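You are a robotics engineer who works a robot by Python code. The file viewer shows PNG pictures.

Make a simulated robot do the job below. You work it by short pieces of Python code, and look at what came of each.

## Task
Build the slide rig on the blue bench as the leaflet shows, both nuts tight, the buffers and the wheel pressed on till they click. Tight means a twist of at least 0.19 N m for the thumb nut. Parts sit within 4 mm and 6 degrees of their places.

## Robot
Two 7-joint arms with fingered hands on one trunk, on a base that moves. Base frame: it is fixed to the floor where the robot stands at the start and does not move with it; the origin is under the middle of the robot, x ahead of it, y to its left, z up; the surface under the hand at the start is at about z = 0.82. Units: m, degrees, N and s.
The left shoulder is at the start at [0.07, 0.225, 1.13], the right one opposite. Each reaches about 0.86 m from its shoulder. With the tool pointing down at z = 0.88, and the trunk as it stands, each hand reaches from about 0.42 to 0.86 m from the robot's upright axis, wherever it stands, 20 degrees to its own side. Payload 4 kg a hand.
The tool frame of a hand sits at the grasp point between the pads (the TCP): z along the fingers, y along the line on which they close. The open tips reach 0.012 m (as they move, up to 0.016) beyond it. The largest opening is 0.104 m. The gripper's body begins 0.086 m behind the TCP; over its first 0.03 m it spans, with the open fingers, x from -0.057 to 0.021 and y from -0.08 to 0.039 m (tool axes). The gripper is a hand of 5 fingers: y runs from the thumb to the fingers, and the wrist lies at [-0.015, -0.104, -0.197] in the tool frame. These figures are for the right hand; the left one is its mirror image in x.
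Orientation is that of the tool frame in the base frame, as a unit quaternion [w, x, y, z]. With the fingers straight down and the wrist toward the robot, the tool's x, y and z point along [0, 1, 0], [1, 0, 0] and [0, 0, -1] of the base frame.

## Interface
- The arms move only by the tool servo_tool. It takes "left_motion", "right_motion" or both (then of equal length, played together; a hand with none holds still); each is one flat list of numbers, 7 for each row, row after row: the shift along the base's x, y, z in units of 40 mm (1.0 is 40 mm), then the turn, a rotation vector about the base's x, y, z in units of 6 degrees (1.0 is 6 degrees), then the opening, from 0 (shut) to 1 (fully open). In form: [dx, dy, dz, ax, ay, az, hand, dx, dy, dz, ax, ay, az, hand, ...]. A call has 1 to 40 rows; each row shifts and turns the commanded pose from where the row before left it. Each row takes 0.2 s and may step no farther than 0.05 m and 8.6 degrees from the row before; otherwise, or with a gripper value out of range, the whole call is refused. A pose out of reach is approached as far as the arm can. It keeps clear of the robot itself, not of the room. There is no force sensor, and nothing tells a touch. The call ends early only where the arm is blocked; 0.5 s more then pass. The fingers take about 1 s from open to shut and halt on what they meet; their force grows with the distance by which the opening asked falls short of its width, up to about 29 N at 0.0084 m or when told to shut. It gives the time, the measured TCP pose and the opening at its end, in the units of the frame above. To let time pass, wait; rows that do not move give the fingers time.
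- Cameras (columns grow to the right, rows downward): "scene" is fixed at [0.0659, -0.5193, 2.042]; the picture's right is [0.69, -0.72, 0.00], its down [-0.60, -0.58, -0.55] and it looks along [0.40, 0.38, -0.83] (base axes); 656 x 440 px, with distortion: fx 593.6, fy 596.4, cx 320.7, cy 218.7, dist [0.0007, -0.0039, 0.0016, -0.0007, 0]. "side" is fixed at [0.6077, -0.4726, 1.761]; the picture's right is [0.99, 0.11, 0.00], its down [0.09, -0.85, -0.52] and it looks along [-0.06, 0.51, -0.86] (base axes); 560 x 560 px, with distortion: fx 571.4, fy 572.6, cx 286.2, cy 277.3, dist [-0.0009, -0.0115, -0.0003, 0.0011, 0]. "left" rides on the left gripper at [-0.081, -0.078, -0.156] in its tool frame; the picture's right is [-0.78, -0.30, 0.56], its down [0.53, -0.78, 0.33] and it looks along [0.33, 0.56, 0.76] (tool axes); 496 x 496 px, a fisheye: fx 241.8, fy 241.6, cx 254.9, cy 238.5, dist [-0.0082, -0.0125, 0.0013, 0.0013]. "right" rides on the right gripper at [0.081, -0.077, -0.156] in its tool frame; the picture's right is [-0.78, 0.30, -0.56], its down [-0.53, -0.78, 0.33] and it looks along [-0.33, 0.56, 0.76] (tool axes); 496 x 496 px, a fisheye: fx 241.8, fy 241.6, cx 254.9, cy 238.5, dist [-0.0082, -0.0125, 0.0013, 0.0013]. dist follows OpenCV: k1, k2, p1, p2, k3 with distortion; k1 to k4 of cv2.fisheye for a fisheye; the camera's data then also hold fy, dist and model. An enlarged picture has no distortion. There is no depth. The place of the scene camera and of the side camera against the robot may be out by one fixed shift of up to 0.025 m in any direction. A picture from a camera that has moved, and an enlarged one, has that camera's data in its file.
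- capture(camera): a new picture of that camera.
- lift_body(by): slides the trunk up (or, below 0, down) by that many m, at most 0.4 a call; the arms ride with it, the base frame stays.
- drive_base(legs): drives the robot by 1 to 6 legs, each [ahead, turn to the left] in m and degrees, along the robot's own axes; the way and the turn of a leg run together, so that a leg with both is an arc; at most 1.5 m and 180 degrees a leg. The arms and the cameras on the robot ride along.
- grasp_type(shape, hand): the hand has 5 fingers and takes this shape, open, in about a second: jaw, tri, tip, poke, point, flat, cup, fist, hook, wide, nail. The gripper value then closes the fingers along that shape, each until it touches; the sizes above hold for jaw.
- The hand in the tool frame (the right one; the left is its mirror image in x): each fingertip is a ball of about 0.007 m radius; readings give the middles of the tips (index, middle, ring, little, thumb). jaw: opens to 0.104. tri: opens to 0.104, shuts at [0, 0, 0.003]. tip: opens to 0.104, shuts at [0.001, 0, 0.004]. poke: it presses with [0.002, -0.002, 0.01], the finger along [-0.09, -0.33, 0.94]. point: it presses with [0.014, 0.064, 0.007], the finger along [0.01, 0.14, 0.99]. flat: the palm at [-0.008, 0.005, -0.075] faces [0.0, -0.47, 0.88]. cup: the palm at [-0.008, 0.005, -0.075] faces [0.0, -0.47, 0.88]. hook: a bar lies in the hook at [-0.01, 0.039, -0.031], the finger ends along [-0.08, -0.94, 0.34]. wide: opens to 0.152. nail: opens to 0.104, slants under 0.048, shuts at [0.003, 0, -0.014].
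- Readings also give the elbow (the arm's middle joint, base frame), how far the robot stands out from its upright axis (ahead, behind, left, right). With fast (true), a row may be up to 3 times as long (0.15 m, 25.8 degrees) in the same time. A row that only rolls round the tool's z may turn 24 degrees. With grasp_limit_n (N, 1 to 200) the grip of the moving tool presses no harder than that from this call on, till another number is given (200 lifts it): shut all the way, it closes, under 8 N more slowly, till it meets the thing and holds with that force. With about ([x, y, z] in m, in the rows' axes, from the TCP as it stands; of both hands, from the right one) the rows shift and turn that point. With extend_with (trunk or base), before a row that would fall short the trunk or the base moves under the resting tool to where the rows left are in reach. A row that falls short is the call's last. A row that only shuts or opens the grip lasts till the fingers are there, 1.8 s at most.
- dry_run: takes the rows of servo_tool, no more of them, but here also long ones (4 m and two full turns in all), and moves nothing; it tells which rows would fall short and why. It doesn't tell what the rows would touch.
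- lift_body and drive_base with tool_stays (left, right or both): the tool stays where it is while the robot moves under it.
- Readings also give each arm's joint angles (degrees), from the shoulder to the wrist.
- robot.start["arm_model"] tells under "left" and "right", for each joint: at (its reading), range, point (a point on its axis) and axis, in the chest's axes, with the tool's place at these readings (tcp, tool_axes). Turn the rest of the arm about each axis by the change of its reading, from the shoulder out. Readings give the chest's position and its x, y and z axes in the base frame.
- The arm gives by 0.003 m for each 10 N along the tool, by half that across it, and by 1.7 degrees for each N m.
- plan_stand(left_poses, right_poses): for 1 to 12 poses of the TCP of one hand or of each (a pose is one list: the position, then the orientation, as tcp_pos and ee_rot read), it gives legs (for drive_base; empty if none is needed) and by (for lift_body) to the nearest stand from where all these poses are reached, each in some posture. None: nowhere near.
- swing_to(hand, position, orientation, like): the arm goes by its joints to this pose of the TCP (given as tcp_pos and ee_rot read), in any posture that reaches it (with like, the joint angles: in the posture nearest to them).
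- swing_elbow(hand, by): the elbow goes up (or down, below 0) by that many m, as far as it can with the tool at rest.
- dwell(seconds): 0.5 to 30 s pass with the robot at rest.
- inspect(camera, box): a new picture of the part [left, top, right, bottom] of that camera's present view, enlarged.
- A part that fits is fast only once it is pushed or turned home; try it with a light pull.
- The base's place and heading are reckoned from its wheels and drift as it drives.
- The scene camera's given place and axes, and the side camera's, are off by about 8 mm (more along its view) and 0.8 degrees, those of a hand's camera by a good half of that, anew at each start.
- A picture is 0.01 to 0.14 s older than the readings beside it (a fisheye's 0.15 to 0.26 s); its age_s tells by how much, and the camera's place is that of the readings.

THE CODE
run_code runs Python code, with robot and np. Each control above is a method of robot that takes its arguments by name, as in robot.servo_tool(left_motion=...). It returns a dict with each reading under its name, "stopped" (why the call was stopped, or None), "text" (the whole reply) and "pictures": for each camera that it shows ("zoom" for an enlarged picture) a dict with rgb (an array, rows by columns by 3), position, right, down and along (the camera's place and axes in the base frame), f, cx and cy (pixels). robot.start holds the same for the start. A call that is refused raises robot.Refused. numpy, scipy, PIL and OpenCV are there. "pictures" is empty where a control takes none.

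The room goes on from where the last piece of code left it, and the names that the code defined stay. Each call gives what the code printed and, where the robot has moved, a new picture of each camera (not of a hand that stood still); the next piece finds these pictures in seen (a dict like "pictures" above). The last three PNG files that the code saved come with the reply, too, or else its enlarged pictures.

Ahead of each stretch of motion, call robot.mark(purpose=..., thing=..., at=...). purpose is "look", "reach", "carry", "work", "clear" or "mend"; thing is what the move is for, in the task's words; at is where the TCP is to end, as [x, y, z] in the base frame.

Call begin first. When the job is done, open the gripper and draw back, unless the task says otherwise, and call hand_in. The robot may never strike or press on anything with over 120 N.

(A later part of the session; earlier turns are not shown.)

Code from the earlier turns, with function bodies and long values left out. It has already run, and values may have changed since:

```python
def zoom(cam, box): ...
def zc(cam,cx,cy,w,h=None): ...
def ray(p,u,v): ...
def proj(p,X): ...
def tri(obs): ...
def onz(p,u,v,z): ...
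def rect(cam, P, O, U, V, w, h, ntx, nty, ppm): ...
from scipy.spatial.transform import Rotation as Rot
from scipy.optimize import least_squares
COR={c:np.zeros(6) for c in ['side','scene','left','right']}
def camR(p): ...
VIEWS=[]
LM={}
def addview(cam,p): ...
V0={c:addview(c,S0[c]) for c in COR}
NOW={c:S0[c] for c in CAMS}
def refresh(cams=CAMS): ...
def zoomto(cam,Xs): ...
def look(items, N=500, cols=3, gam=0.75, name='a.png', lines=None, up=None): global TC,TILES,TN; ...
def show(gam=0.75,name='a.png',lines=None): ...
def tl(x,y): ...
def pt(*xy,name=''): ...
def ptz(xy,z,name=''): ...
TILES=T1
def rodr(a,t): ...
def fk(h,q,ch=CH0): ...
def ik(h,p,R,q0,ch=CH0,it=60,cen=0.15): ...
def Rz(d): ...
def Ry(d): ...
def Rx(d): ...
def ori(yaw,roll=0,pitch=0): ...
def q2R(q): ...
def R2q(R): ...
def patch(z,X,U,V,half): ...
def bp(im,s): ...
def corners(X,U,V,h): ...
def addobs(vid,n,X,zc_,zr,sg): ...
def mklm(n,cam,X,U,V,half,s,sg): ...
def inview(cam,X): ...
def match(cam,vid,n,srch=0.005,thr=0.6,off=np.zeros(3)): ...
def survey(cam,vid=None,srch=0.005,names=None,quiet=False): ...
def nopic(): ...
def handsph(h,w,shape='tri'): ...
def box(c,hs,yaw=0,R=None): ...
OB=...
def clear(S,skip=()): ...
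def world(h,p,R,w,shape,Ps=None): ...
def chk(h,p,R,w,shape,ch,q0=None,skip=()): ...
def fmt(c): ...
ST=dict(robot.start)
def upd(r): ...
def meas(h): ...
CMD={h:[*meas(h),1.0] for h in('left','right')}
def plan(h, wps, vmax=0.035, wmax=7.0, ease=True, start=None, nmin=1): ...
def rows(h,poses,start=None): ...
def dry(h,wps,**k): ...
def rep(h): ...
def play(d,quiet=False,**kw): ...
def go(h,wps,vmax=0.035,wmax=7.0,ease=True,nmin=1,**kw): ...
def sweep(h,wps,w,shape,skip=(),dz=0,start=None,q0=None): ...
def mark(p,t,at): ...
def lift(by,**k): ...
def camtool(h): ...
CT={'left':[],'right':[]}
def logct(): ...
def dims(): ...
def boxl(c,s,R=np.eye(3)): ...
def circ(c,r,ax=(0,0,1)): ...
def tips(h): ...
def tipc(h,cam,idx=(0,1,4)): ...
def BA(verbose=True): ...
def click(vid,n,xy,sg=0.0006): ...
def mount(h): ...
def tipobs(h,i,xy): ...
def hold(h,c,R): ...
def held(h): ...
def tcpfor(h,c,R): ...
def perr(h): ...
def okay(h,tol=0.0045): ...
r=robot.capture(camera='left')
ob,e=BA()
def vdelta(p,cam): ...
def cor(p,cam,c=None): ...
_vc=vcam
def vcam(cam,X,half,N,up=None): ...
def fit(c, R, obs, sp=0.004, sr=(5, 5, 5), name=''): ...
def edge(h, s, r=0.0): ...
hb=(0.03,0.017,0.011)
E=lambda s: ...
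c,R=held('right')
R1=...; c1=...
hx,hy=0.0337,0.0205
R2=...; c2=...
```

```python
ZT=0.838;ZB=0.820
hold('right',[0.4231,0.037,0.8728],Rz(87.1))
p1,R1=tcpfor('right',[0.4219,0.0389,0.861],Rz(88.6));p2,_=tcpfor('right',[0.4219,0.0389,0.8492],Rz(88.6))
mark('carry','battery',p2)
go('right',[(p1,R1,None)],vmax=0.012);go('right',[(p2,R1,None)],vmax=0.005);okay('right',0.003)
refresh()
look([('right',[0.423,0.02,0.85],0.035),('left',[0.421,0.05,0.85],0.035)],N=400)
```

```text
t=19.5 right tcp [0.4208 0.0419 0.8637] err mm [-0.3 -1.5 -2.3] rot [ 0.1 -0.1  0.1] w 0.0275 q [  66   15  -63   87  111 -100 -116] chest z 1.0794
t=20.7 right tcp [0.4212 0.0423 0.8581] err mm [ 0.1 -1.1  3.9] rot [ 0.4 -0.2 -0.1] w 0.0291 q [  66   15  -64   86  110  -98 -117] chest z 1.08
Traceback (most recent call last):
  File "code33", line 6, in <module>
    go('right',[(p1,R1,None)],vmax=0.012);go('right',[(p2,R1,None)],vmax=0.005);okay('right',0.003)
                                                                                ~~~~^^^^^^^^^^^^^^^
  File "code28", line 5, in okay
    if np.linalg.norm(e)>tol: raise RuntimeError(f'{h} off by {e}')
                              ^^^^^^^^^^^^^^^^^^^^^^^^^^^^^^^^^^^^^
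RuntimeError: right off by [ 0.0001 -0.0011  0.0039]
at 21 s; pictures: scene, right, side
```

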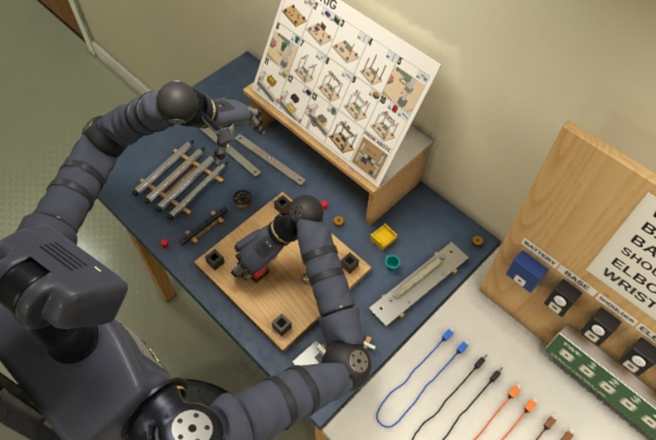

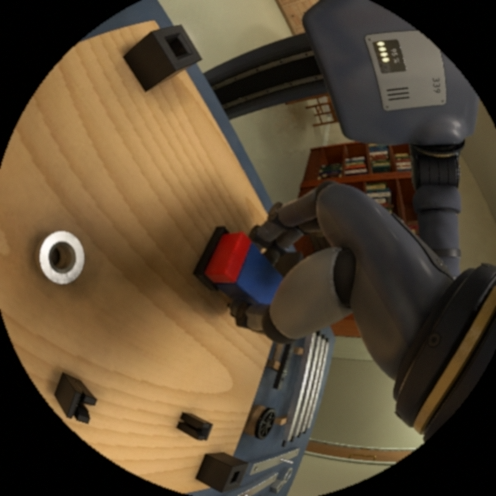

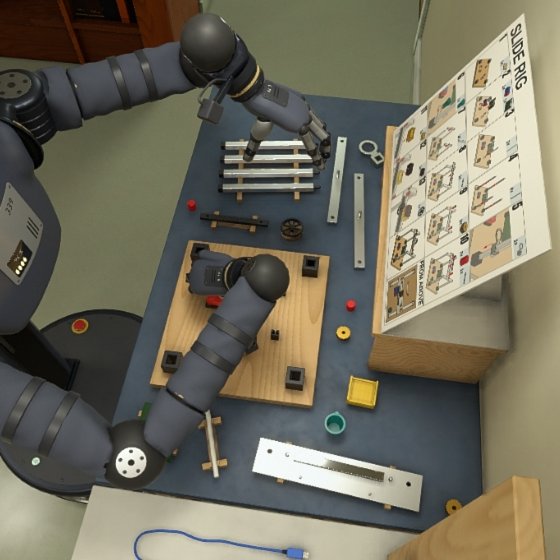

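```python
refresh();print(ST['right_fingertips'])
look([('right',[0.423,0.025,0.85],0.035),('left',[0.421,0.05,0.85],0.035),('scene',[0.415,0.03,0.85],0.04)],N=520)
```

```text
[[0.0088, 0.0201, 0.0043], [-0.0096, 0.0203, 0.0031], [-0.0247, -0.0045, -0.0663], [-0.0366, -0.0048, -0.0702], [0.0002, -0.0239, 0.0029]]
at 21 s; pictures: a.png
```

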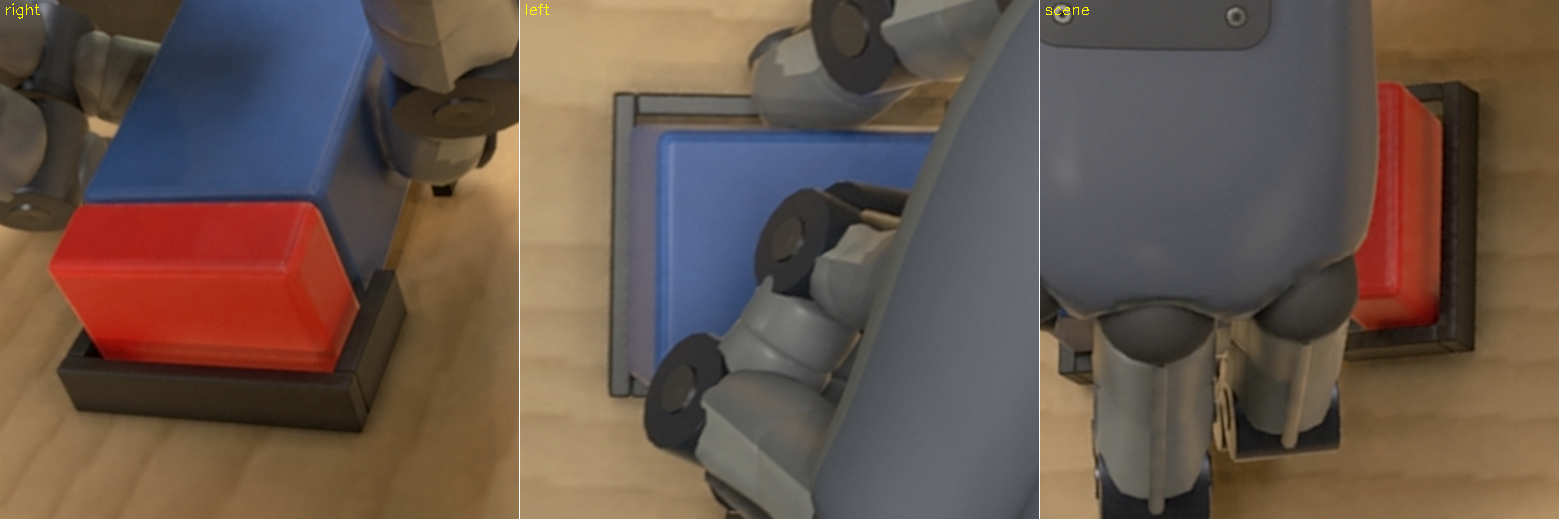

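```python
mark('clear','battery',p2+[0,-0.02,0.07])
go('right',[(p2+[0,0,0.004],None,0.3),(p2+[0,0,0.005],None,0.5)],ease=False,nmin=3,vmax=0.003)
go('right',[(p2+[0,0,0.035],None,0.55),(p2+[0,-0.03,0.075],ori(170,-25),0.6)],vmax=0.025)
refresh();logct();print(ST['right_fingertips'])
p,R=meas('right');X=p+R@[-0.03,0.015,-0.04]
look([(c,[0.422,0.039,0.85],0.045) for c in ['right','left','side']]+[(c,X,0.06) for c in['left','scene','side']],N=500,lines=boxl([0.4219,0.0389,0.849],[0.059,0.033,0.022],Rz(88.6)))
```

```text
t=21.8 right tcp [0.4215 0.0426 0.8579] err mm [ 0.4 -0.8 -1.3] rot [ 0.1 -0.  -0.2] w 0.0445 q [  66   15  -64   86  110  -99 -117] chest z 1.0796
t=23.4 right tcp [0.4213 0.0156 0.9298] err mm [0.2 2.2 0.6] rot [ 0.  -0.1 -0.3] w 0.0605 q [  72   20  -59   94  116  -98 -101] chest z 1.0789
[[0.0085, 0.0378, 0.0051], [-0.0093, 0.0391, 0.0039], [-0.0255, -0.0074, -0.0561], [-0.0362, -0.0091, -0.0617], [0.0005, -0.039, 0.0032]]
at 23 s; pictures: scene, right, side, a.png
```

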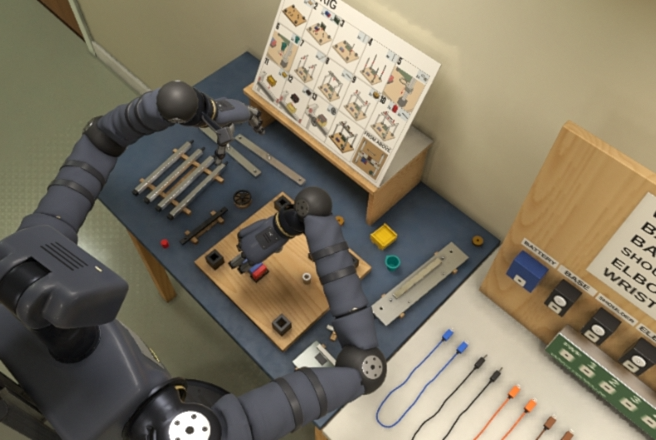

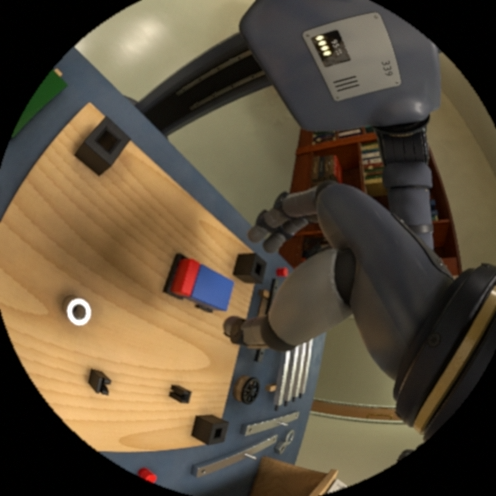

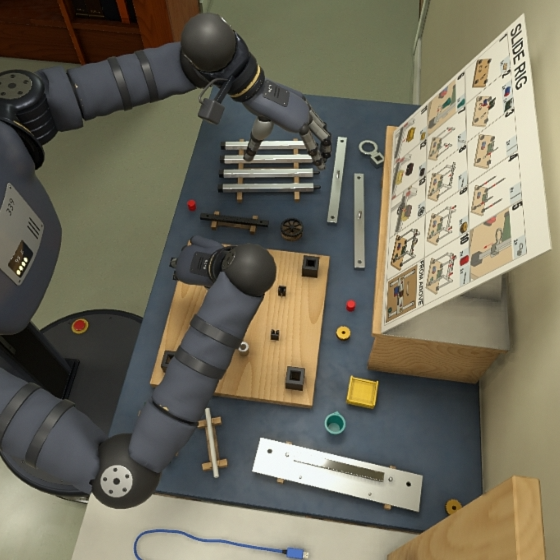

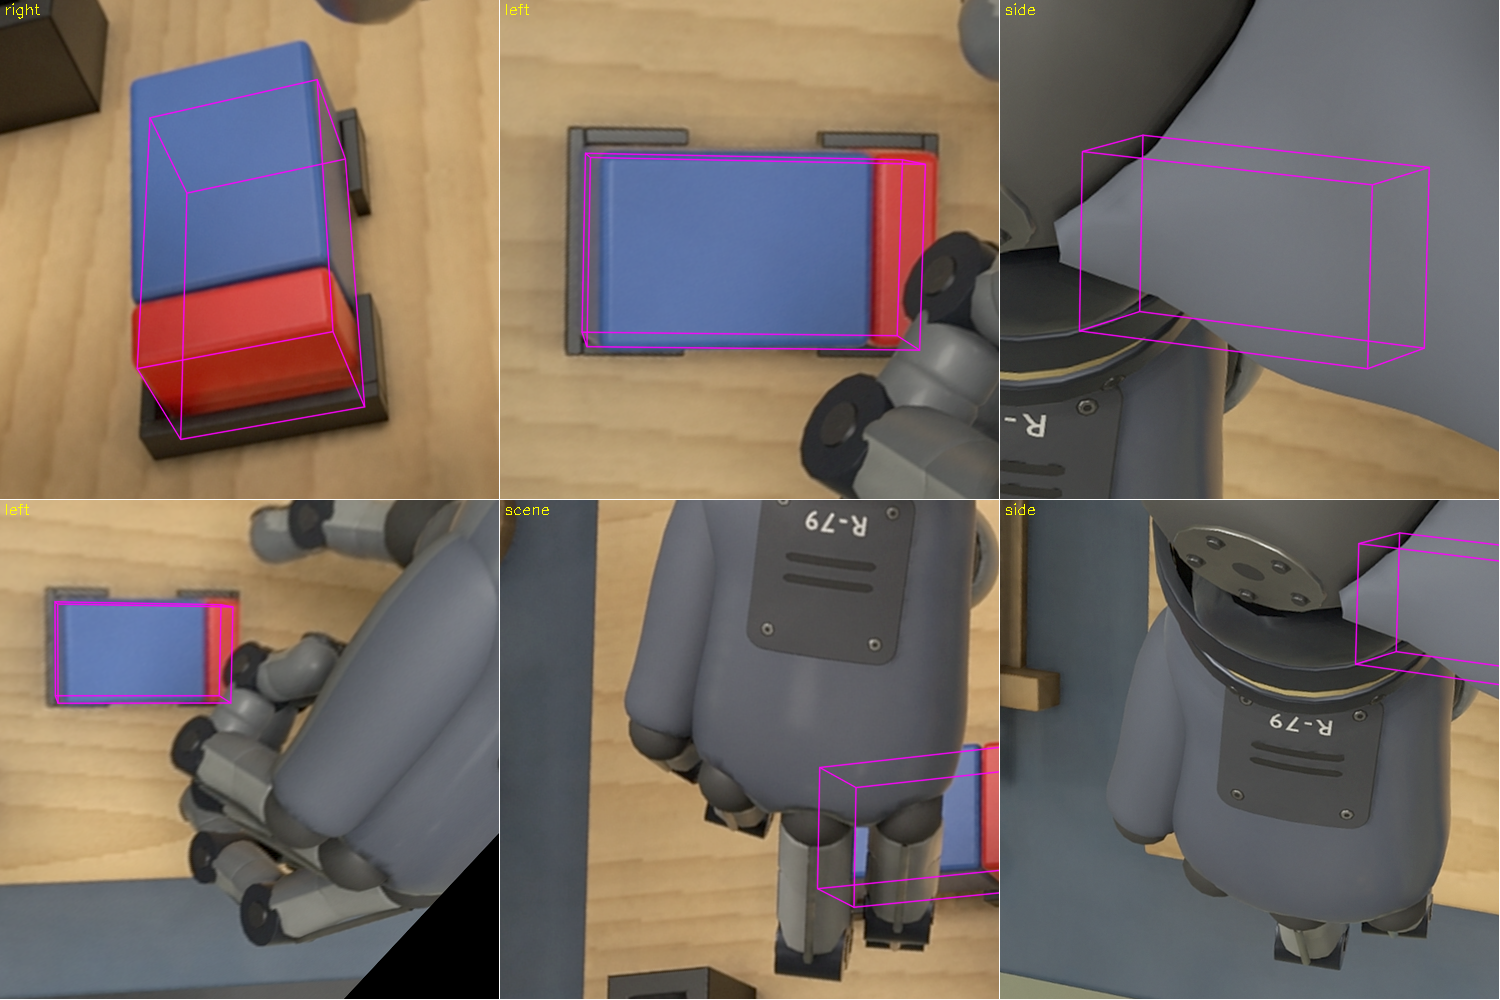

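```python
T2=TILES
print('ring PIP',end=' ');pt((203,810),(738,822))
print('mid PIP',end=' ');pt((268,914),(810,965),(1312,950))
survey('right',quiet=True);ob,e=BA()
look([('right',[0.422,0.039,0.85],0.04),('left',[0.422,0.039,0.85],0.04)],N=750,gam=0.6)
```

```text
ring PIP  [0.3927 0.0374 0.9688] err [1.3 1.3]
mid PIP  [0.3584 0.0202 0.962 ] err [2.9 0.7 2.4]
right 12 matched 6 
obs 204 med 0.1 >1mm: [(1, 'buf1', np.float64(1.1))]
left [-2.9  0.5 -4.1] [-0.08  0.06 -0.35] sd [1.1 1.2 1.1] | right [1.6 4.6 8.8] [-0.18  0.17  0.29] sd [0.8 0.7 0.8] | sFR [ 0.5809 -0.1188  0.867 ] sd [0.7 0.7 1.6]
at 23 s; pictures: a.png
```

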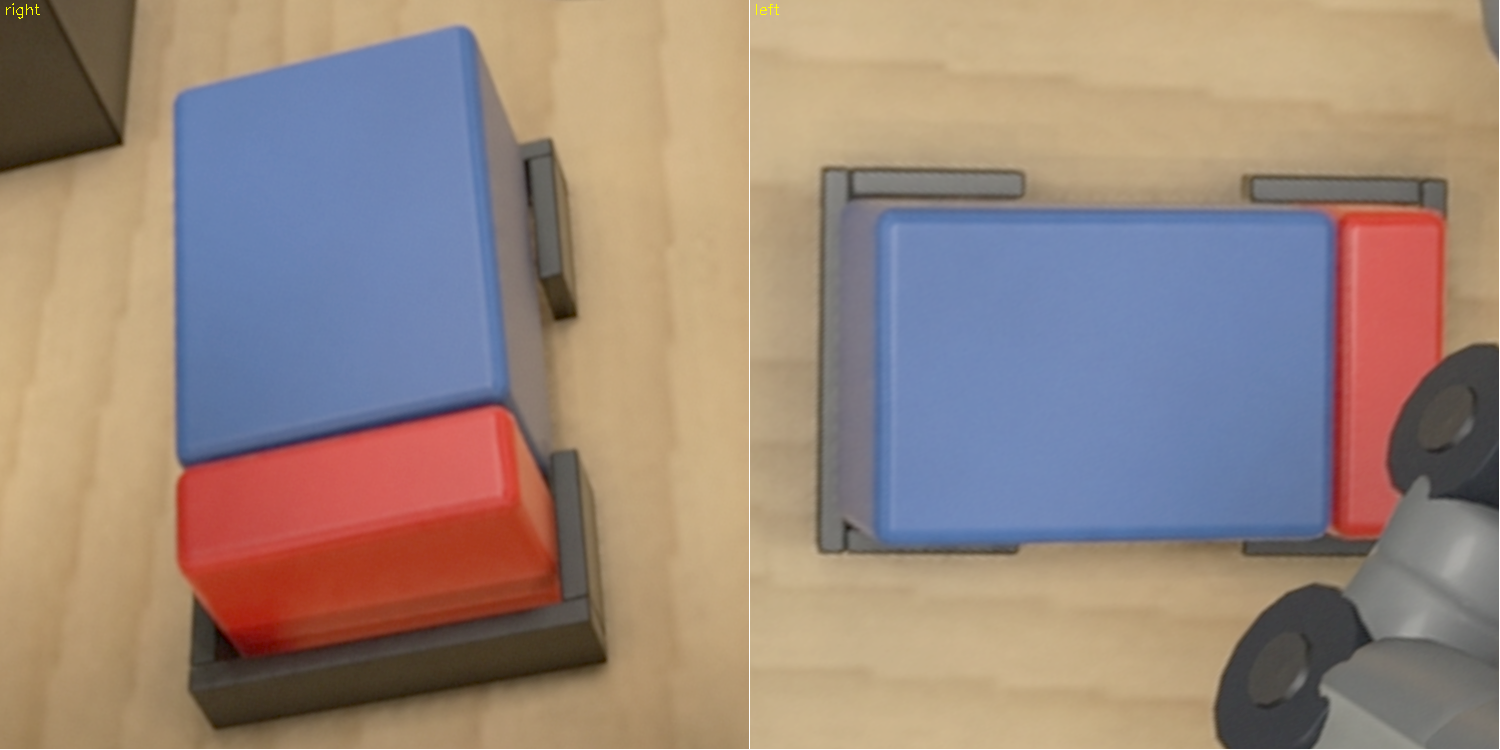

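```python
Rp=ori(165,-10);mark('mend','battery',[0.422,0.050,0.870])
go('right',[([0.422,0.052,0.905],Rp,0.1),([0.422,0.054,0.883],Rp,0.0)],vmax=0.018)
go('right',[([0.422,0.054,0.877],None,0.0),([0.422,0.0505,0.8745],None,0.0),([0.422,0.0495,0.870],None,0.0)],vmax=0.0025,ease=False)
mark('clear','battery',[0.42,0.0,0.93])
go('right',[([0.422,0.048,0.90],None,0.1),([0.42,0.0,0.93],ori(150,-10),0.4)],vmax=0.025)
refresh();logct()
look([(c,[0.422,0.039,0.85],0.045) for c in ['right','left']],N=500,lines=boxl([0.4219,0.0389,0.849],[0.06,0.034,0.022],Rz(88.6)))
```

```text
t=25.1 right tcp [0.4209 0.0535 0.8826] err mm [-1.1 -0.5 -0.4] rot [ 0.2 -0.1  0.1] w 0.001 q [ 79  11 -74  84 115 -95 -93] chest z 1.0776
t=26.8 right tcp [0.4199 0.0507 0.8814] err mm [-2.1  1.2 11.4] rot [ 0.6 -0.2  0.1] w 0.0 q [ 78  12 -74  84 115 -95 -93] chest z 1.0768
t=28.3 right tcp [0.4198 0.0002 0.9312] err mm [-0.2  0.2  1.2] rot [-0.1 -0.2 -0. ] w 0.0396 q [ 80  24 -69  96 117 -91 -78] chest z 1.0796
at 28 s; pictures: scene, right, side, a.png
```

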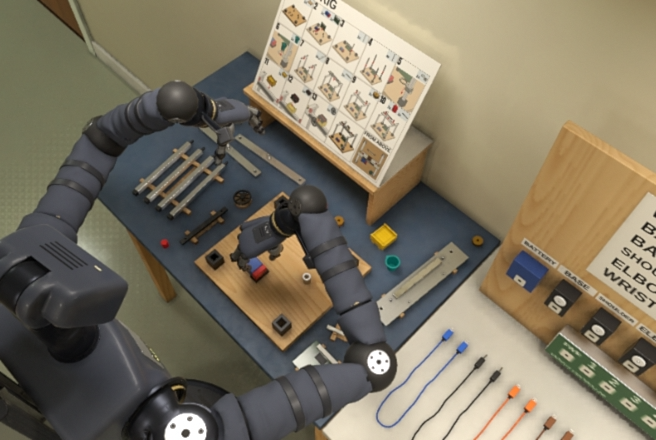

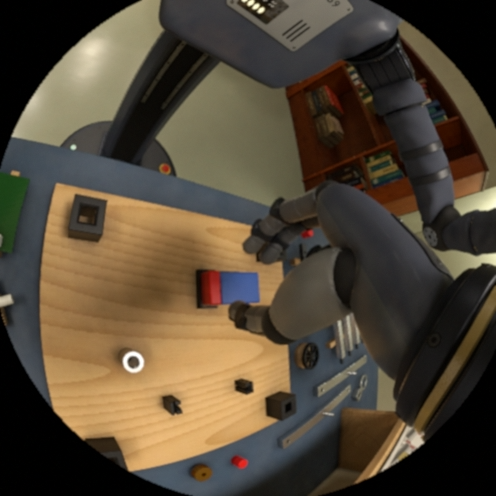

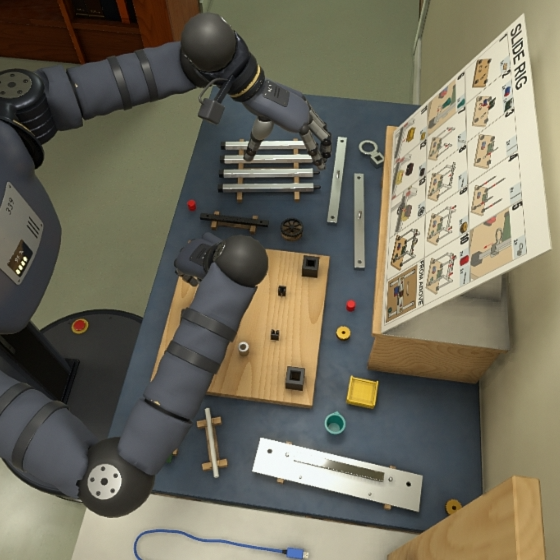

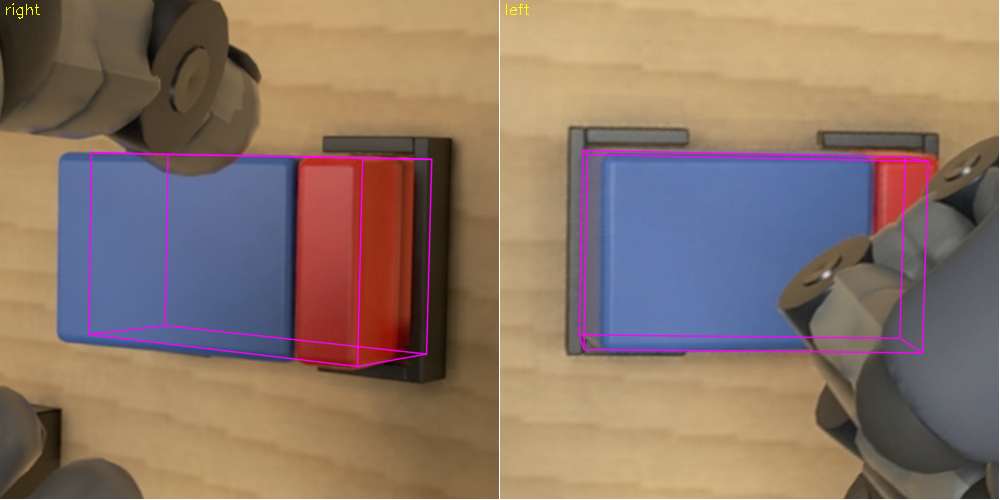

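```python
Rp=ori(150,0);mark('mend','battery',[0.423,0.076,0.863])
wp=[([0.423,0.07,0.915],Rp,0.0),([0.423,0.087,0.895],Rp,0.0),([0.423,0.086,0.864],Rp,0.0)]
sweep('right',wp,0.0,'tri')
go('right',wp,vmax=0.022)
go('right',[([0.423,0.0762,0.864],None,0.0),([0.423,0.0762,0.861],None,0.0)],vmax=0.003,ease=False)
refresh(['right','left'])
look([(c,[0.422,0.045,0.85],0.045) for c in ['right','left']],N=500,lines=boxl([0.4219,0.0389,0.849],[0.06,0.034,0.022],Rz(88.6)))
```

```text
sweep right clear (0.008, 'board', 4, 4) margin 24 err 0.0 q [ 82.   5. -81.  76. 116. -89. -79.]
t=30.4 right tcp [0.4206 0.0874 0.8634] err mm [-2.4  1.4 -0.6] rot [ 0.  -0.3  0. ] w 0.0 q [ 78   5 -77  78 112 -91 -77] chest z 1.0815
t=32.0 right tcp [0.4216 0.0761 0.8607] err mm [-1.4 -0.1 -0.3] rot [ 0.  -0.3  0. ] w 0.0 q [ 78   7 -77  79 112 -91 -78] chest z 1.0815
at 32 s; pictures: scene, right, side, a.png
```

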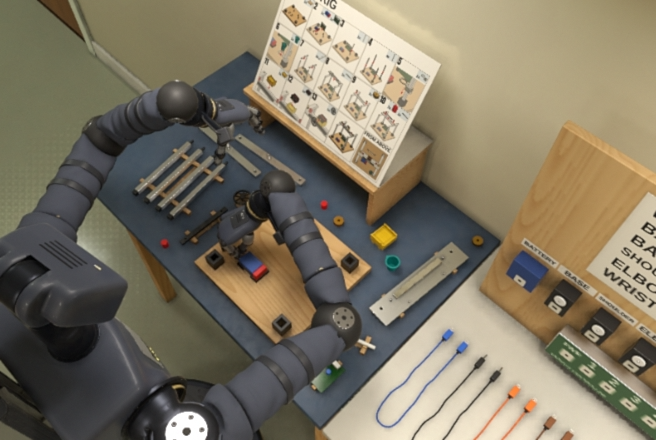

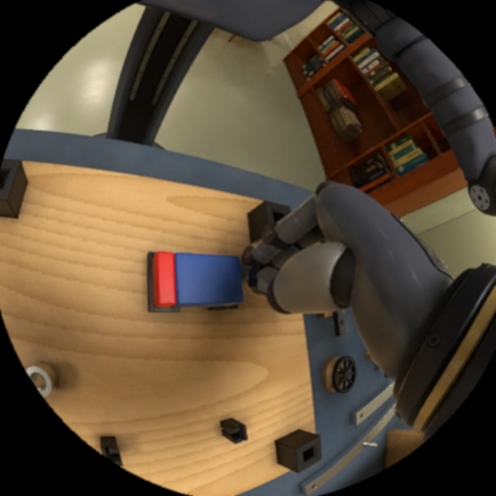

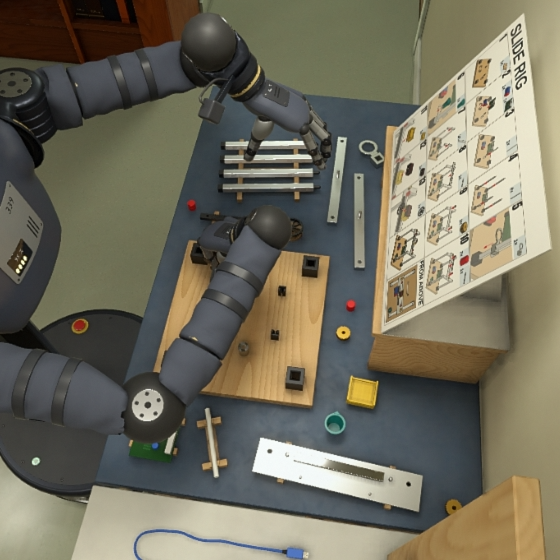

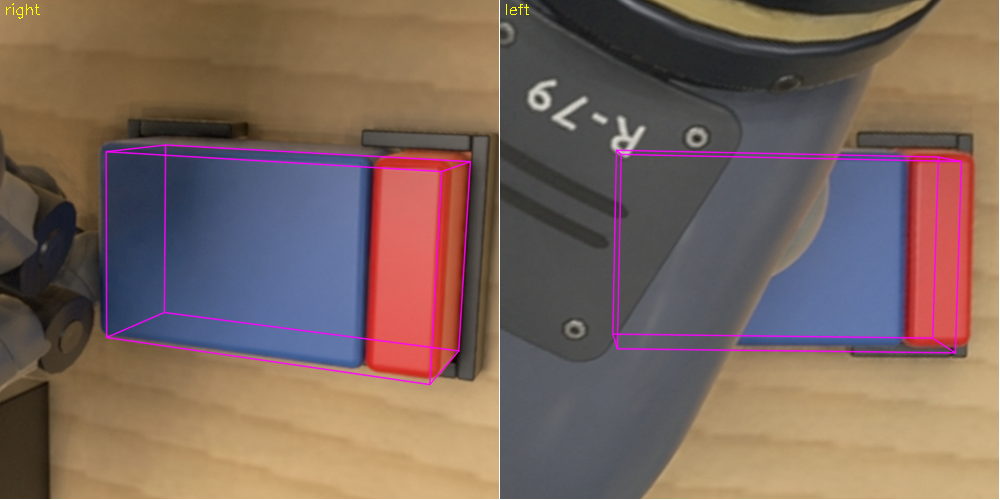

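```python
refresh();survey('right',quiet=True);ob,e=BA();print(tips('right'))
look([(c,[0.422,0.043,0.853],0.042) for c in ['right','scene']],N=750,gam=0.6)
```

```text
right 13 matched 5 
obs 209 med 0.09 >1mm: [(1, 'buf1', np.float64(1.0))]
left [-2.7 -0.2 -4. ] [-0.09  0.07 -0.33] sd [1.1 1.1 1.1] | right [1.7 4.5 9.1] [-0.18  0.17  0.3 ] sd [0.8 0.7 0.8] | sFR [ 0.581  -0.1189  0.8676] sd [0.7 0.7 1.6]
[[0.4164 0.071  0.8579]
 [0.4307 0.0829 0.8614]
 [0.4377 0.0951 0.925 ]
 [0.4443 0.1051 0.931 ]
 [0.4177 0.0781 0.8618]]
at 32 s; pictures: a.png
```

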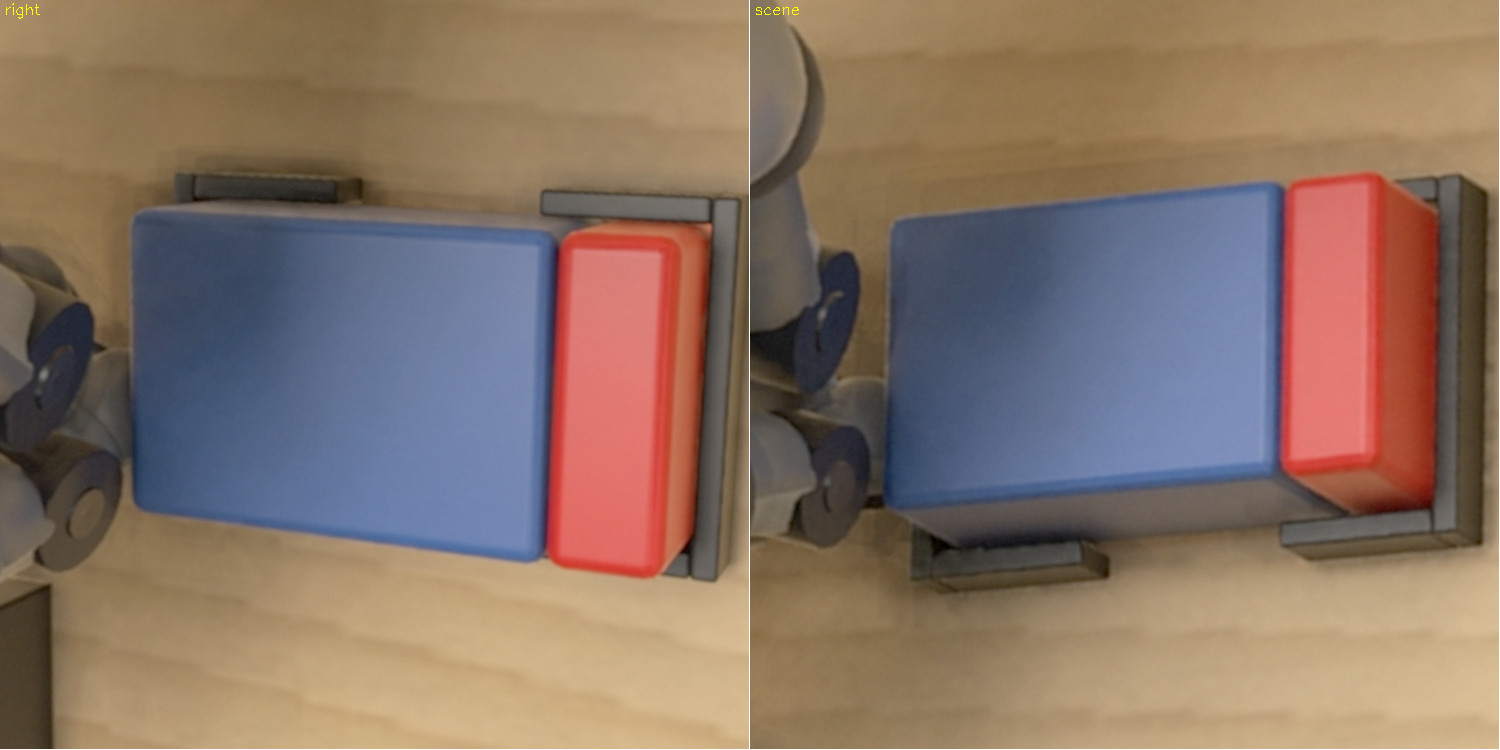

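```python
a=pt((131,210),(891,216),name='blue far');b=pt((133,510),(885,500),name='blue near');c=pt((677,237),(1383,173),name='red far');d=pt((660,579),(1378,462),name='red near')
pt((741,198),(1460,174),name='wall R far');pt((716,581),(1455,531),name='wall R near');pt((176,173),(910,556),name='x') ;ptz((176,173),0.8465,'wall L far');ptz((910,567),0.8465,'wall L near')
nopic()
```

```text
blue far [0.4404 0.0667 0.8647] err [0.2 0.2]
blue near [0.407  0.0666 0.8661] err [0.2 0.2]
red far [0.439  0.0077 0.8611] err [0. 0.]
red near [0.4054 0.0077 0.8631] err [0.2 0.2]
wall R far [0.4421 0.0043 0.8474] err [0.1 0.1]
wall R near [0.4011 0.0052 0.8474] err [0. 0.]
x [0.4383 0.1307 0.7387] err [4.7 4.7]
wall L far [0.4438 0.072  0.8465]
wall L near [0.4045 0.0728 0.8465]
at 32 s; pictures: n.png
```

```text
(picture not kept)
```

```python
mark('clear','battery',[0.423,0.075,0.905])
go('right',[([0.423,0.084,0.861],None,0.0),([0.423,0.083,0.89],None,0.0),([0.423,0.07,0.905],None,0.0)],vmax=0.012)
refresh()
look([(c,[0.422,0.043,0.853],0.042) for c in ['right','scene']],N=600,gam=0.6,lines=boxl([0.4225,0.0385,0.8505],[0.059,0.0335,0.022],Rz(88.6)))
```

```text
t=33.9 right tcp [0.4229 0.0679 0.9051] err mm [-0.1 -2.1  0.1] rot [ 0.  -0.3  0. ] w 0.0 q [ 82   8 -75  80 116 -94 -75] chest z 1.079
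at 35 s; pictures: scene, right, side, a.png
```

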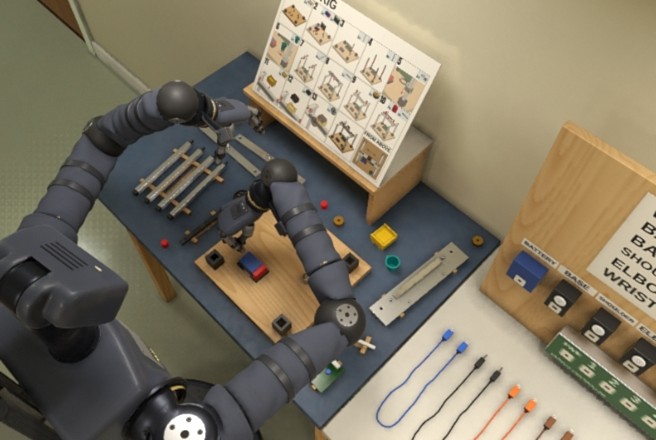

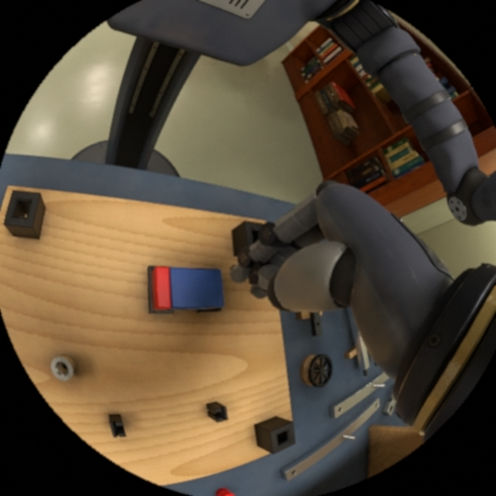

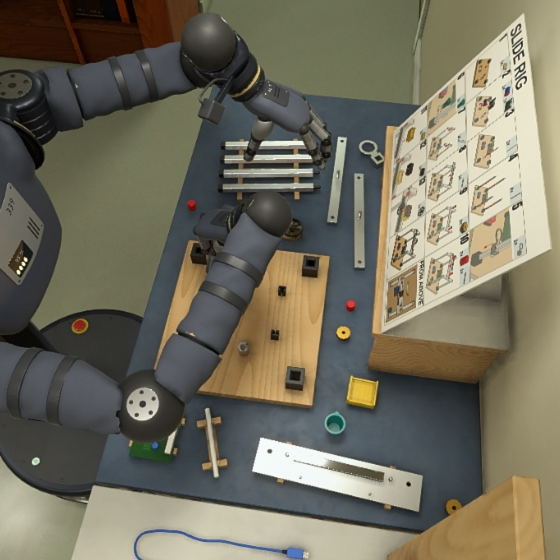

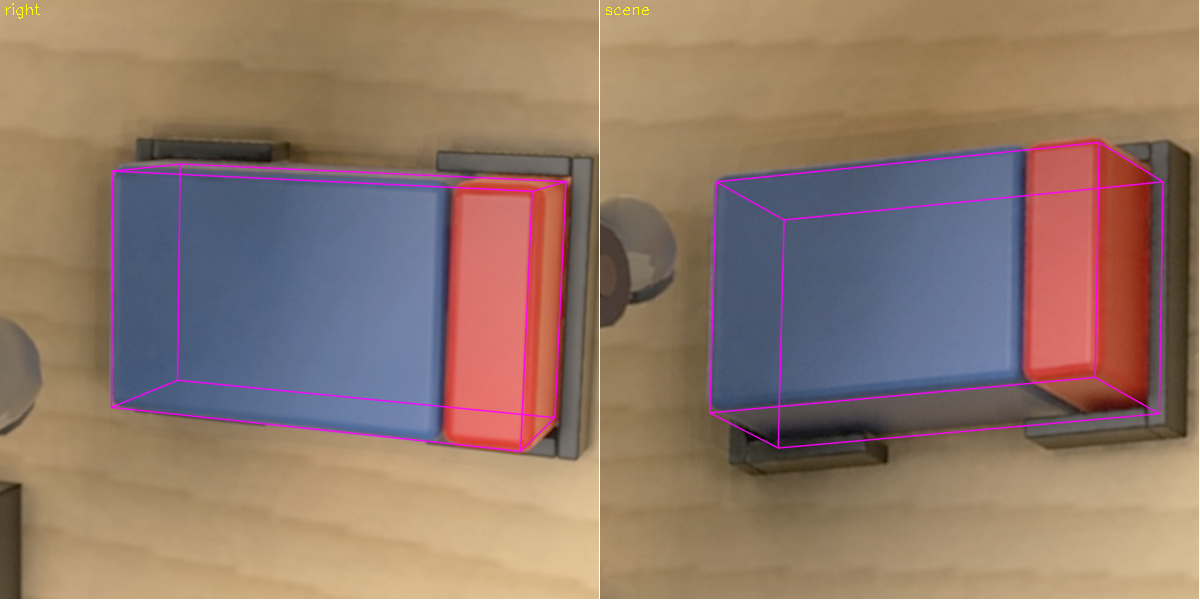

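```python
print(ori(170,-25).T@(np.array([0.3927,0.0374,0.9688])-[0.4213,0.0145,0.9295]),ori(170,-25).T@(np.array([0.3584,0.0202,0.962])-[0.4213,0.0145,0.9295]))
survey('right',quiet=True);ob,e=BA();dims()
ZT=0.839;ZB=0.821
def old2new(X):
    X=np.array(X,float);c=np.mean([LM[n]['X'] for n in['bFL','bFR','bNL','bNR']],0)
    return c+(X-[0.4753,-0.0005,0.8482])*1.0205
OB['bench']=box([0.59,0.0,ZB-0.02],[0.30,0.9,0.02]);OB['board']=box([0.476,-0.003,ZB+0.009],[0.141,0.151,0.009],-1.47)
for n in ['sFL','sFR','sNL','sNR']: OB[n]=box([*LM[n]['X'][:2],ZT+0.014],[0.015,0.015,0.014],-1.47);print(n,LM[n]['X'])
OB['bat']=box([0.4225,0.0385,0.8505],[0.017,0.03,0.011],-1.47);OB['rodS']=box([*LM['rodS']['X'][:2],ZT+0.011],[0.009,0.009,0.011])
OB['shelf']=box([0.795,0.141,0.973],[0.102,0.226,0.01],-1.4);OB['legR']=box([0.803,-0.072,0.895],[0.098,0.008,0.08],-1.4);OB['legL']=box([0.812,0.355,0.895],[0.098,0.008,0.08],-1.4)
OB['wall']=box([0.948,0,1.2],[0.05,1.5,1],-1.4);OB['stand']=box([0.754,-0.672,1.1],[0.01,0.30,0.29],-1.4)
cp=old2new([0.3632,-0.2219,0.8413]);print('pcb',cp,'slot',old2new([0.5347,0.0081,0.8686]),'rod',old2new([0.455,-0.2288,0.846]),LM['rodS']['X'])
OB['rodrest']=box([*old2new([0.455,-0.2288,0.846])[:2],ZB+0.011],[0.022,0.056,0.011],18)
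def handsph(h,w,shape='tri'):
    y=w/2+0.007;S=[]
    fs={'tip':[(0.004,0.003)],'nail':[(0.004,0.003)],'tri':[(0.009,0.003),(-0.009,0.004)],'jaw':[(0.006,0.003),(-0.011,0.004),(-0.028,0),(-0.043,-0.015)]}[shape]
    for x,z in fs: S+=[(x,y,z,0.0075),(x,y+0.005,z-0.015,0.0095),(x,y*0.8+0.018,z-0.035,0.0095),(x,y*0.5+0.025,z-0.055,0.011)]
    if shape!='jaw':
        for x in ([-0.029,-0.046] if shape=='tri' else [-0.011,-0.029,-0.046]): S+=[(x,0.026,-0.043,0.011),(x,0.005,-0.042,0.01)]
    S+=[(0,-y,0.002,0.0075),(0,-y-0.003,-0.015,0.0095),(0.002,-y*0.7-0.015,-0.035,0.01),(0.004,-y*0.3-0.03,-0.06,0.015),(0.004,-0.04,-0.085,0.018)]
    for x in(0.004,-0.017,-0.04): S+=[(x,0.022,-0.08,0.018),(x,-0.005,-0.095,0.019),(x,-0.035,-0.112,0.02)]
    S+=[(-0.015,-0.06,-0.138,0.04),(-0.015,-0.08,-0.165,0.04),(-0.015,-0.104,-0.197,0.044),(0.085,-0.085,-0.166,0.024),(0.045,-0.085,-0.168,0.014)]
    S=np.array(S)
    if h=='left': S[:,0]*=-1
    return S
Rpcb0=Rz(-3.28);Rpcb1=Rz(-1.4)@Ry(-90)
for dz in(-0.1,0,0.08):
  ch=np.array(ST['chest position'])+[0,0,dz]
  for yaw,roll,sh in[(86.7,30,'tip'),(86.7,36,'tip'),(-93.3,-20,'tri'),(-93.3,-35,'tip')]:
    Rg=ori(yaw,roll);pg=cp+[0.02,0,0.001];a=chk('right',pg,Rg,0.1,sh,ch,skip=['bench'])
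    R2=Rpcb1@Rpcb0.T@Rg;b=chk('right',[0.537,0.005,ZT+0.056],R2,0.09,sh,ch,q0=a['q'],skip=[])
    print(dz,yaw,roll,fmt(a),a['q'].round(),a['Ps'][3].round(2),fmt(b),b['q'].round(),b['Ps'][3].round(2))
nopic()
```

```text
[-0.0325  0.0321 -0.0282] [-0.0089  0.0629 -0.0317]
right 14 matched 5 
obs 214 med 0.1 >1mm: [(1, 'buf1', np.float64(1.0))]
left [-2.6 -0.4 -4.1] [-0.11  0.06 -0.33] sd [1.1 1.1 1.1] | right [1.9 4.6 9.1] [-0.15  0.15  0.29] sd [0.8 0.7 0.8] | sFR [ 0.581  -0.119   0.8678] sd [0.7 0.7 1.5]
board 0.3012 0.3014 0.2803 0.2809 sock 0.2252 0.2131 z [np.float64(0.84), np.float64(0.8393), np.float64(0.8399), np.float64(0.839)] c [ 0.4767 -0.0038  0.8396]
sFL [0.5859 0.1062 0.8683]
sFR [ 0.581  -0.119   0.8678]
sNL [0.3728 0.1114 0.8679]
sNR [ 0.3673 -0.1138  0.8666]
pcb [ 0.3623 -0.2298  0.8325] slot [0.5373 0.0049 0.8604] rod [ 0.456  -0.2368  0.8373] [ 0.485  -0.0744  0.8617]
-0.1 86.7 30 [e0 m22 c-6rodrest] [ 72.  62. -63. 102. 130. -93. -33.] [ 0.23 -0.51  0.93] [e0 m19 c20sNR] [ 78.  34. -72. 125.  36. -62. -14.] [ 0.35 -0.4   0.93]
-0.1 86.7 36 [e0 m20 c-13rodrest] [ 74.  60. -67.  98. 133. -95. -32.] [ 0.24 -0.5   0.94] [e0 m21 c37sNR] [ 83.  34. -73. 123.  45. -61. -13.] [ 0.35 -0.4   0.95]
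-0.1 -93.3 -20 [e0 m12 c11board] [ 131.   29. -132.  113.  120. -103.  150.] [ 0.3  -0.37  1.16] [e0 m1 c-43bench] [  34.  -22.  -49.  100.  -71. -112.  123.] [ 0.25 -0.09  0.74]
-0.1 -93.3 -35 [e0 m7 c10board] [ 127.   24. -136.  103.  127. -108.  136.] [ 0.32 -0.35  1.15] [e137 m0 c32board] [ 166.  -23. -147.  102.  129.  -50.  172.] [ 0.16 -0.09  1.27]
0 86.7 30 [e0 m26 c-6rodrest] [ 55.  60. -58. 100. 120. -89. -41.] [ 0.22 -0.5   0.98] [e0 m20 c20sNR] [ 55.  33. -67. 124.  20. -58. -22.] [ 0.31 -0.39  0.92]
0 86.7 36 [e0 m24 c-13rodrest] [ 58.  58. -63.  95. 124. -91. -40.] [ 0.23 -0.5   0.99] [e0 m22 c37sNR] [ 61.  33. -70. 122.  29. -58. -19.] [ 0.32 -0.39  0.95]
0 -93.3 -20 [e0 m14 c11board] [ 114.   30. -130.  113.  108.  -98.  158.] [ 0.34 -0.37  1.19] [e0 m6 c-0bench] [  23.  -17.  -51.   96.  -72. -105.  137.] [ 0.2  -0.11  0.8 ]
0 -93.3 -35 [e0 m11 c10board] [ 110.   26. -132.  101.  116. -104.  143.] [ 0.36 -0.36  1.17] [e0 m1 c4bench] [  27.  -22.  -46.   96.  -66. -112.  123.] [ 0.22 -0.09  0.82]
0.08 86.7 30 [e0 m29 c-6rodrest] [ 44.  56. -56.  95. 112. -86. -48.] [ 0.22 -0.49  1.02] [e0 m26 c20sNR] [ 39.  30. -62. 118.  11. -50. -29.] [ 0.26 -0.38  0.94]
0.08 86.7 36 [e0 m26 c-13rodrest] [ 48.  54. -61.  89. 117. -89. -47.] [ 0.23 -0.48  1.03] [e0 m26 c37sNR] [ 45.  32. -66. 118.  19. -52. -26.] [ 0.28 -0.38  0.96]
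0.08 -93.3 -20 [e0 m11 c11board] [  99.   30. -127.  108.   97.  -97.  161.] [ 0.36 -0.38  1.19] [e0 m8 c9bat] [ 17. -15. -51.  88. -72. -99. 149.] [ 0.17 -0.13  0.86]
0.08 -93.3 -35 [e0 m13 c10board] [  97.   26. -128.   96.  107. -102.  145.] [ 0.37 -0.36  1.18] [e0 m5 c32board] [  20.  -18.  -47.   90.  -63. -106.  135.] [ 0.19 -0.11  0.87]
at 35 s; pictures: n.png
```

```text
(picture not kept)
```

```python
look([(c,X,0.016) for X in([0.538,0.051,0.856],[0.536,-0.041,0.856],[0.485,-0.0744,0.858]) for c in ['right','side','scene','left']],N=380,cols=4,gam=0.55)
```

```text
at 35 s; pictures: a.png
```

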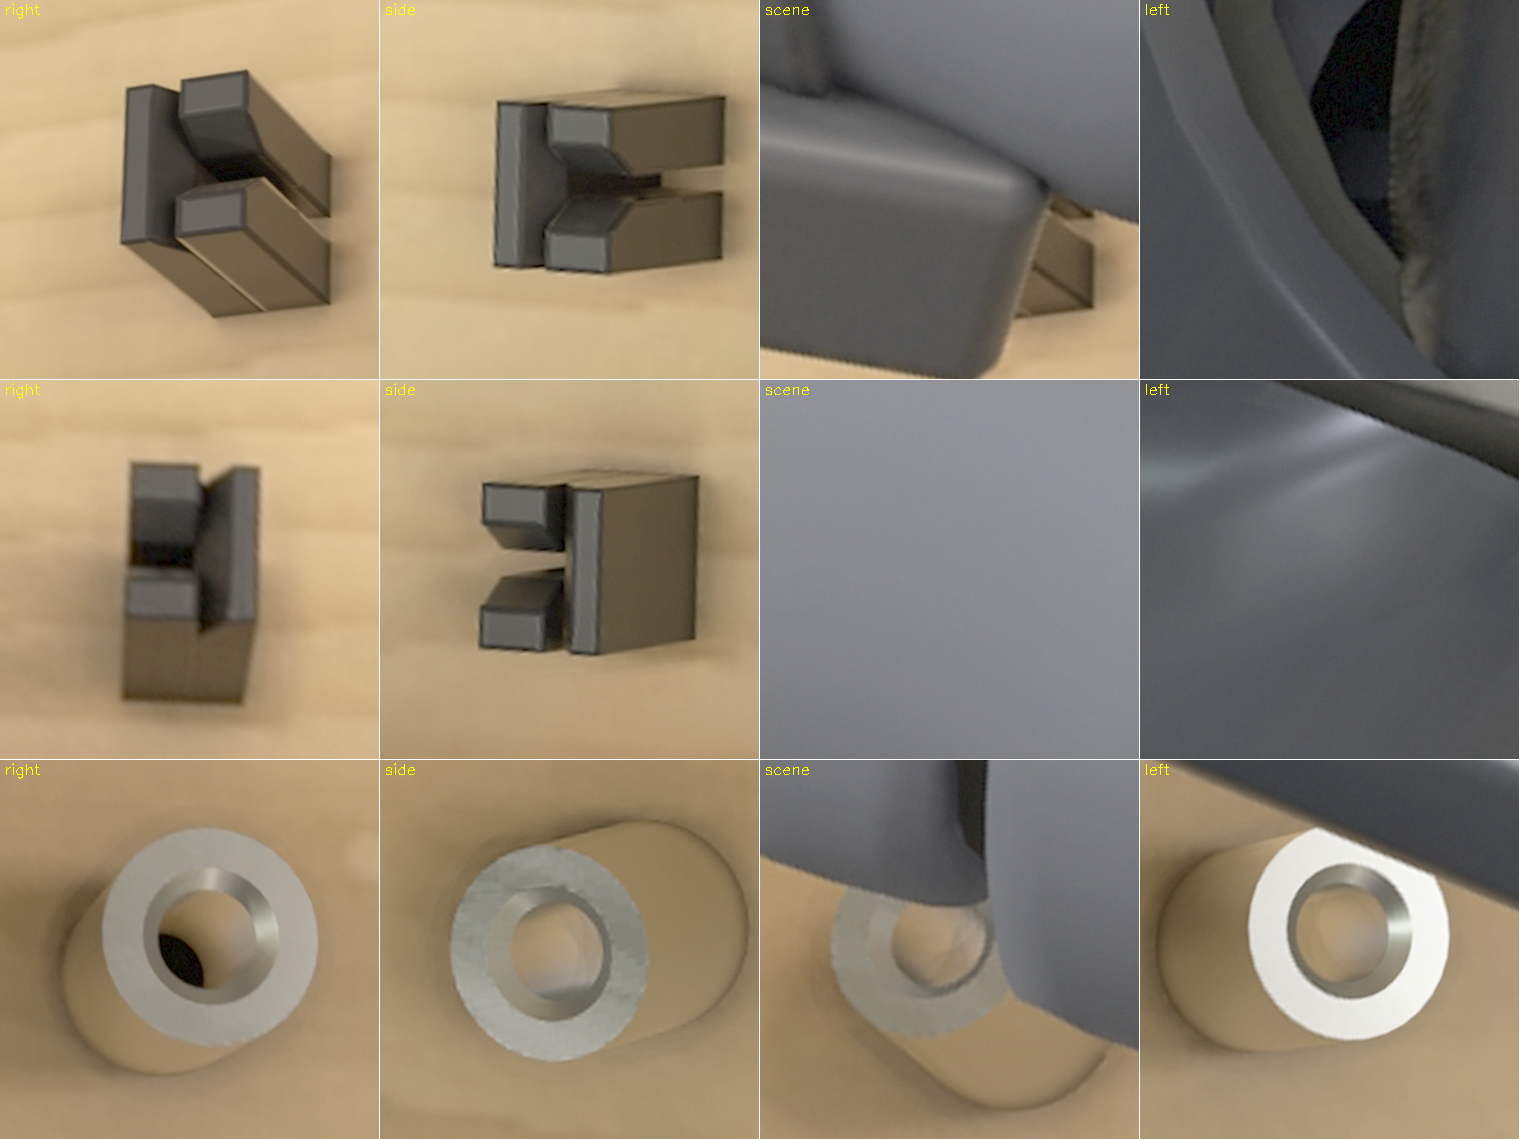

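```python
def curv(cam):
    if cam in('side','scene'): return V0[cam]
    for i in range(len(VIEWS)-1,-1,-1):
        v=VIEWS[i]
        if v['cam']==cam and v.get('loose',1)>=1 and np.abs(v['pos']-NOW[cam]['position']).max()<1e-6: return i
    return addview(cam,NOW[cam])
def lmk(n,*xy,sg=0.0003):
    if n not in LM: LM[n]=dict(X=tri([tl(*p) for p in xy])[0])
    for p in xy: click(curv(tl(*p)[0]['cam']),n,p,sg)
lmk('slLF',(126,88),(497,100));lmk('slLN',(122,243),(494,266));lmk('slRF',(260,467),(603,490));lmk('slRN',(256,617),(600,654))
lmk('slLFi',(248,70),(611,109));lmk('slRFi',(130,463),(483,483));lmk('rodS',(210,936),(549,953),(1349,931))
ob,e=BA()
for n in['slLF','slLN','slRF','slRN','slLFi','slRFi','rodS']: print(n,LM[n]['X'])
SL=np.mean([LM[n]['X'] for n in['slLF','slLN','slRF','slRN']],0);print(SL,np.degrees(np.arctan2(*(LM['slLF']['X']+LM['slLN']['X']-LM['slRF']['X']-LM['slRN']['X'])[[1,0]])))
mark('reach','circuit board',[0.372,-0.23,0.833])
r=upd(robot.grasp_type(shape='tip',hand='right'));CMD['right'][2]=1.0;print(r['right_fingertips'],r['right_grip_width'])
Rg=ori(94,26)
wp=[([0.41,-0.03,0.95],ori(130,8),1.0),([0.385,-0.2,0.93],Rg,1.0),([0.375,-0.231,0.88],Rg,1.0)]
sweep('right',wp,0.104,'tip');dry('right',wp+[([0.372,-0.231,0.833],Rg,1.0)])
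nopic()
```

```text
obs 229 med 0.1 >1mm: [(3, 'rodS', np.float64(1.3)), (1, 'buf1', np.float64(1.0))]
left [-2.6 -0.5 -4. ] [-0.12  0.11 -0.32] sd [1.1 1.1 1. ] | right [1.9 4.4 9.1] [-0.18  0.15  0.26] sd [0.7 0.6 0.8] | sFR [ 0.581  -0.119   0.8679] sd [0.7 0.7 1.5]
slLF [0.5457 0.0547 0.8615]
slLN [0.5318 0.0549 0.8617]
slRF [ 0.5432 -0.0466  0.8613]
slRN [ 0.5295 -0.0462  0.8613]
slLFi [0.5453 0.0436 0.8618]
slRFi [ 0.5434 -0.0356  0.8613]
rodS [ 0.4853 -0.0748  0.863 ]
[0.5376 0.0042 0.8614] 88.656605750465
[[0.0031, 0.0558, 0.0036], [-0.0092, -0.0047, -0.0445], [-0.0251, -0.0081, -0.0575], [-0.0358, -0.0075, -0.0655], [-0.0005, -0.0501, 0.0036]] 0.0919
sweep right clear (0.0363, 'sNR', 1, 11) margin 23 err 0.0 q [ 71.  63. -71. 104. 126. -89. -44.]
6 every row is in reach
right fingertips at the last pose, as now bent (base frame): [[0.366, -0.173, 0.83], [0.4, -0.234, 0.869], [0.419, -0.235, 0.872], [0.434, -0.234, 0.875], [0.375, -0.287, 0.831]]
at 36 s; pictures: scene, right, side, n.png
```

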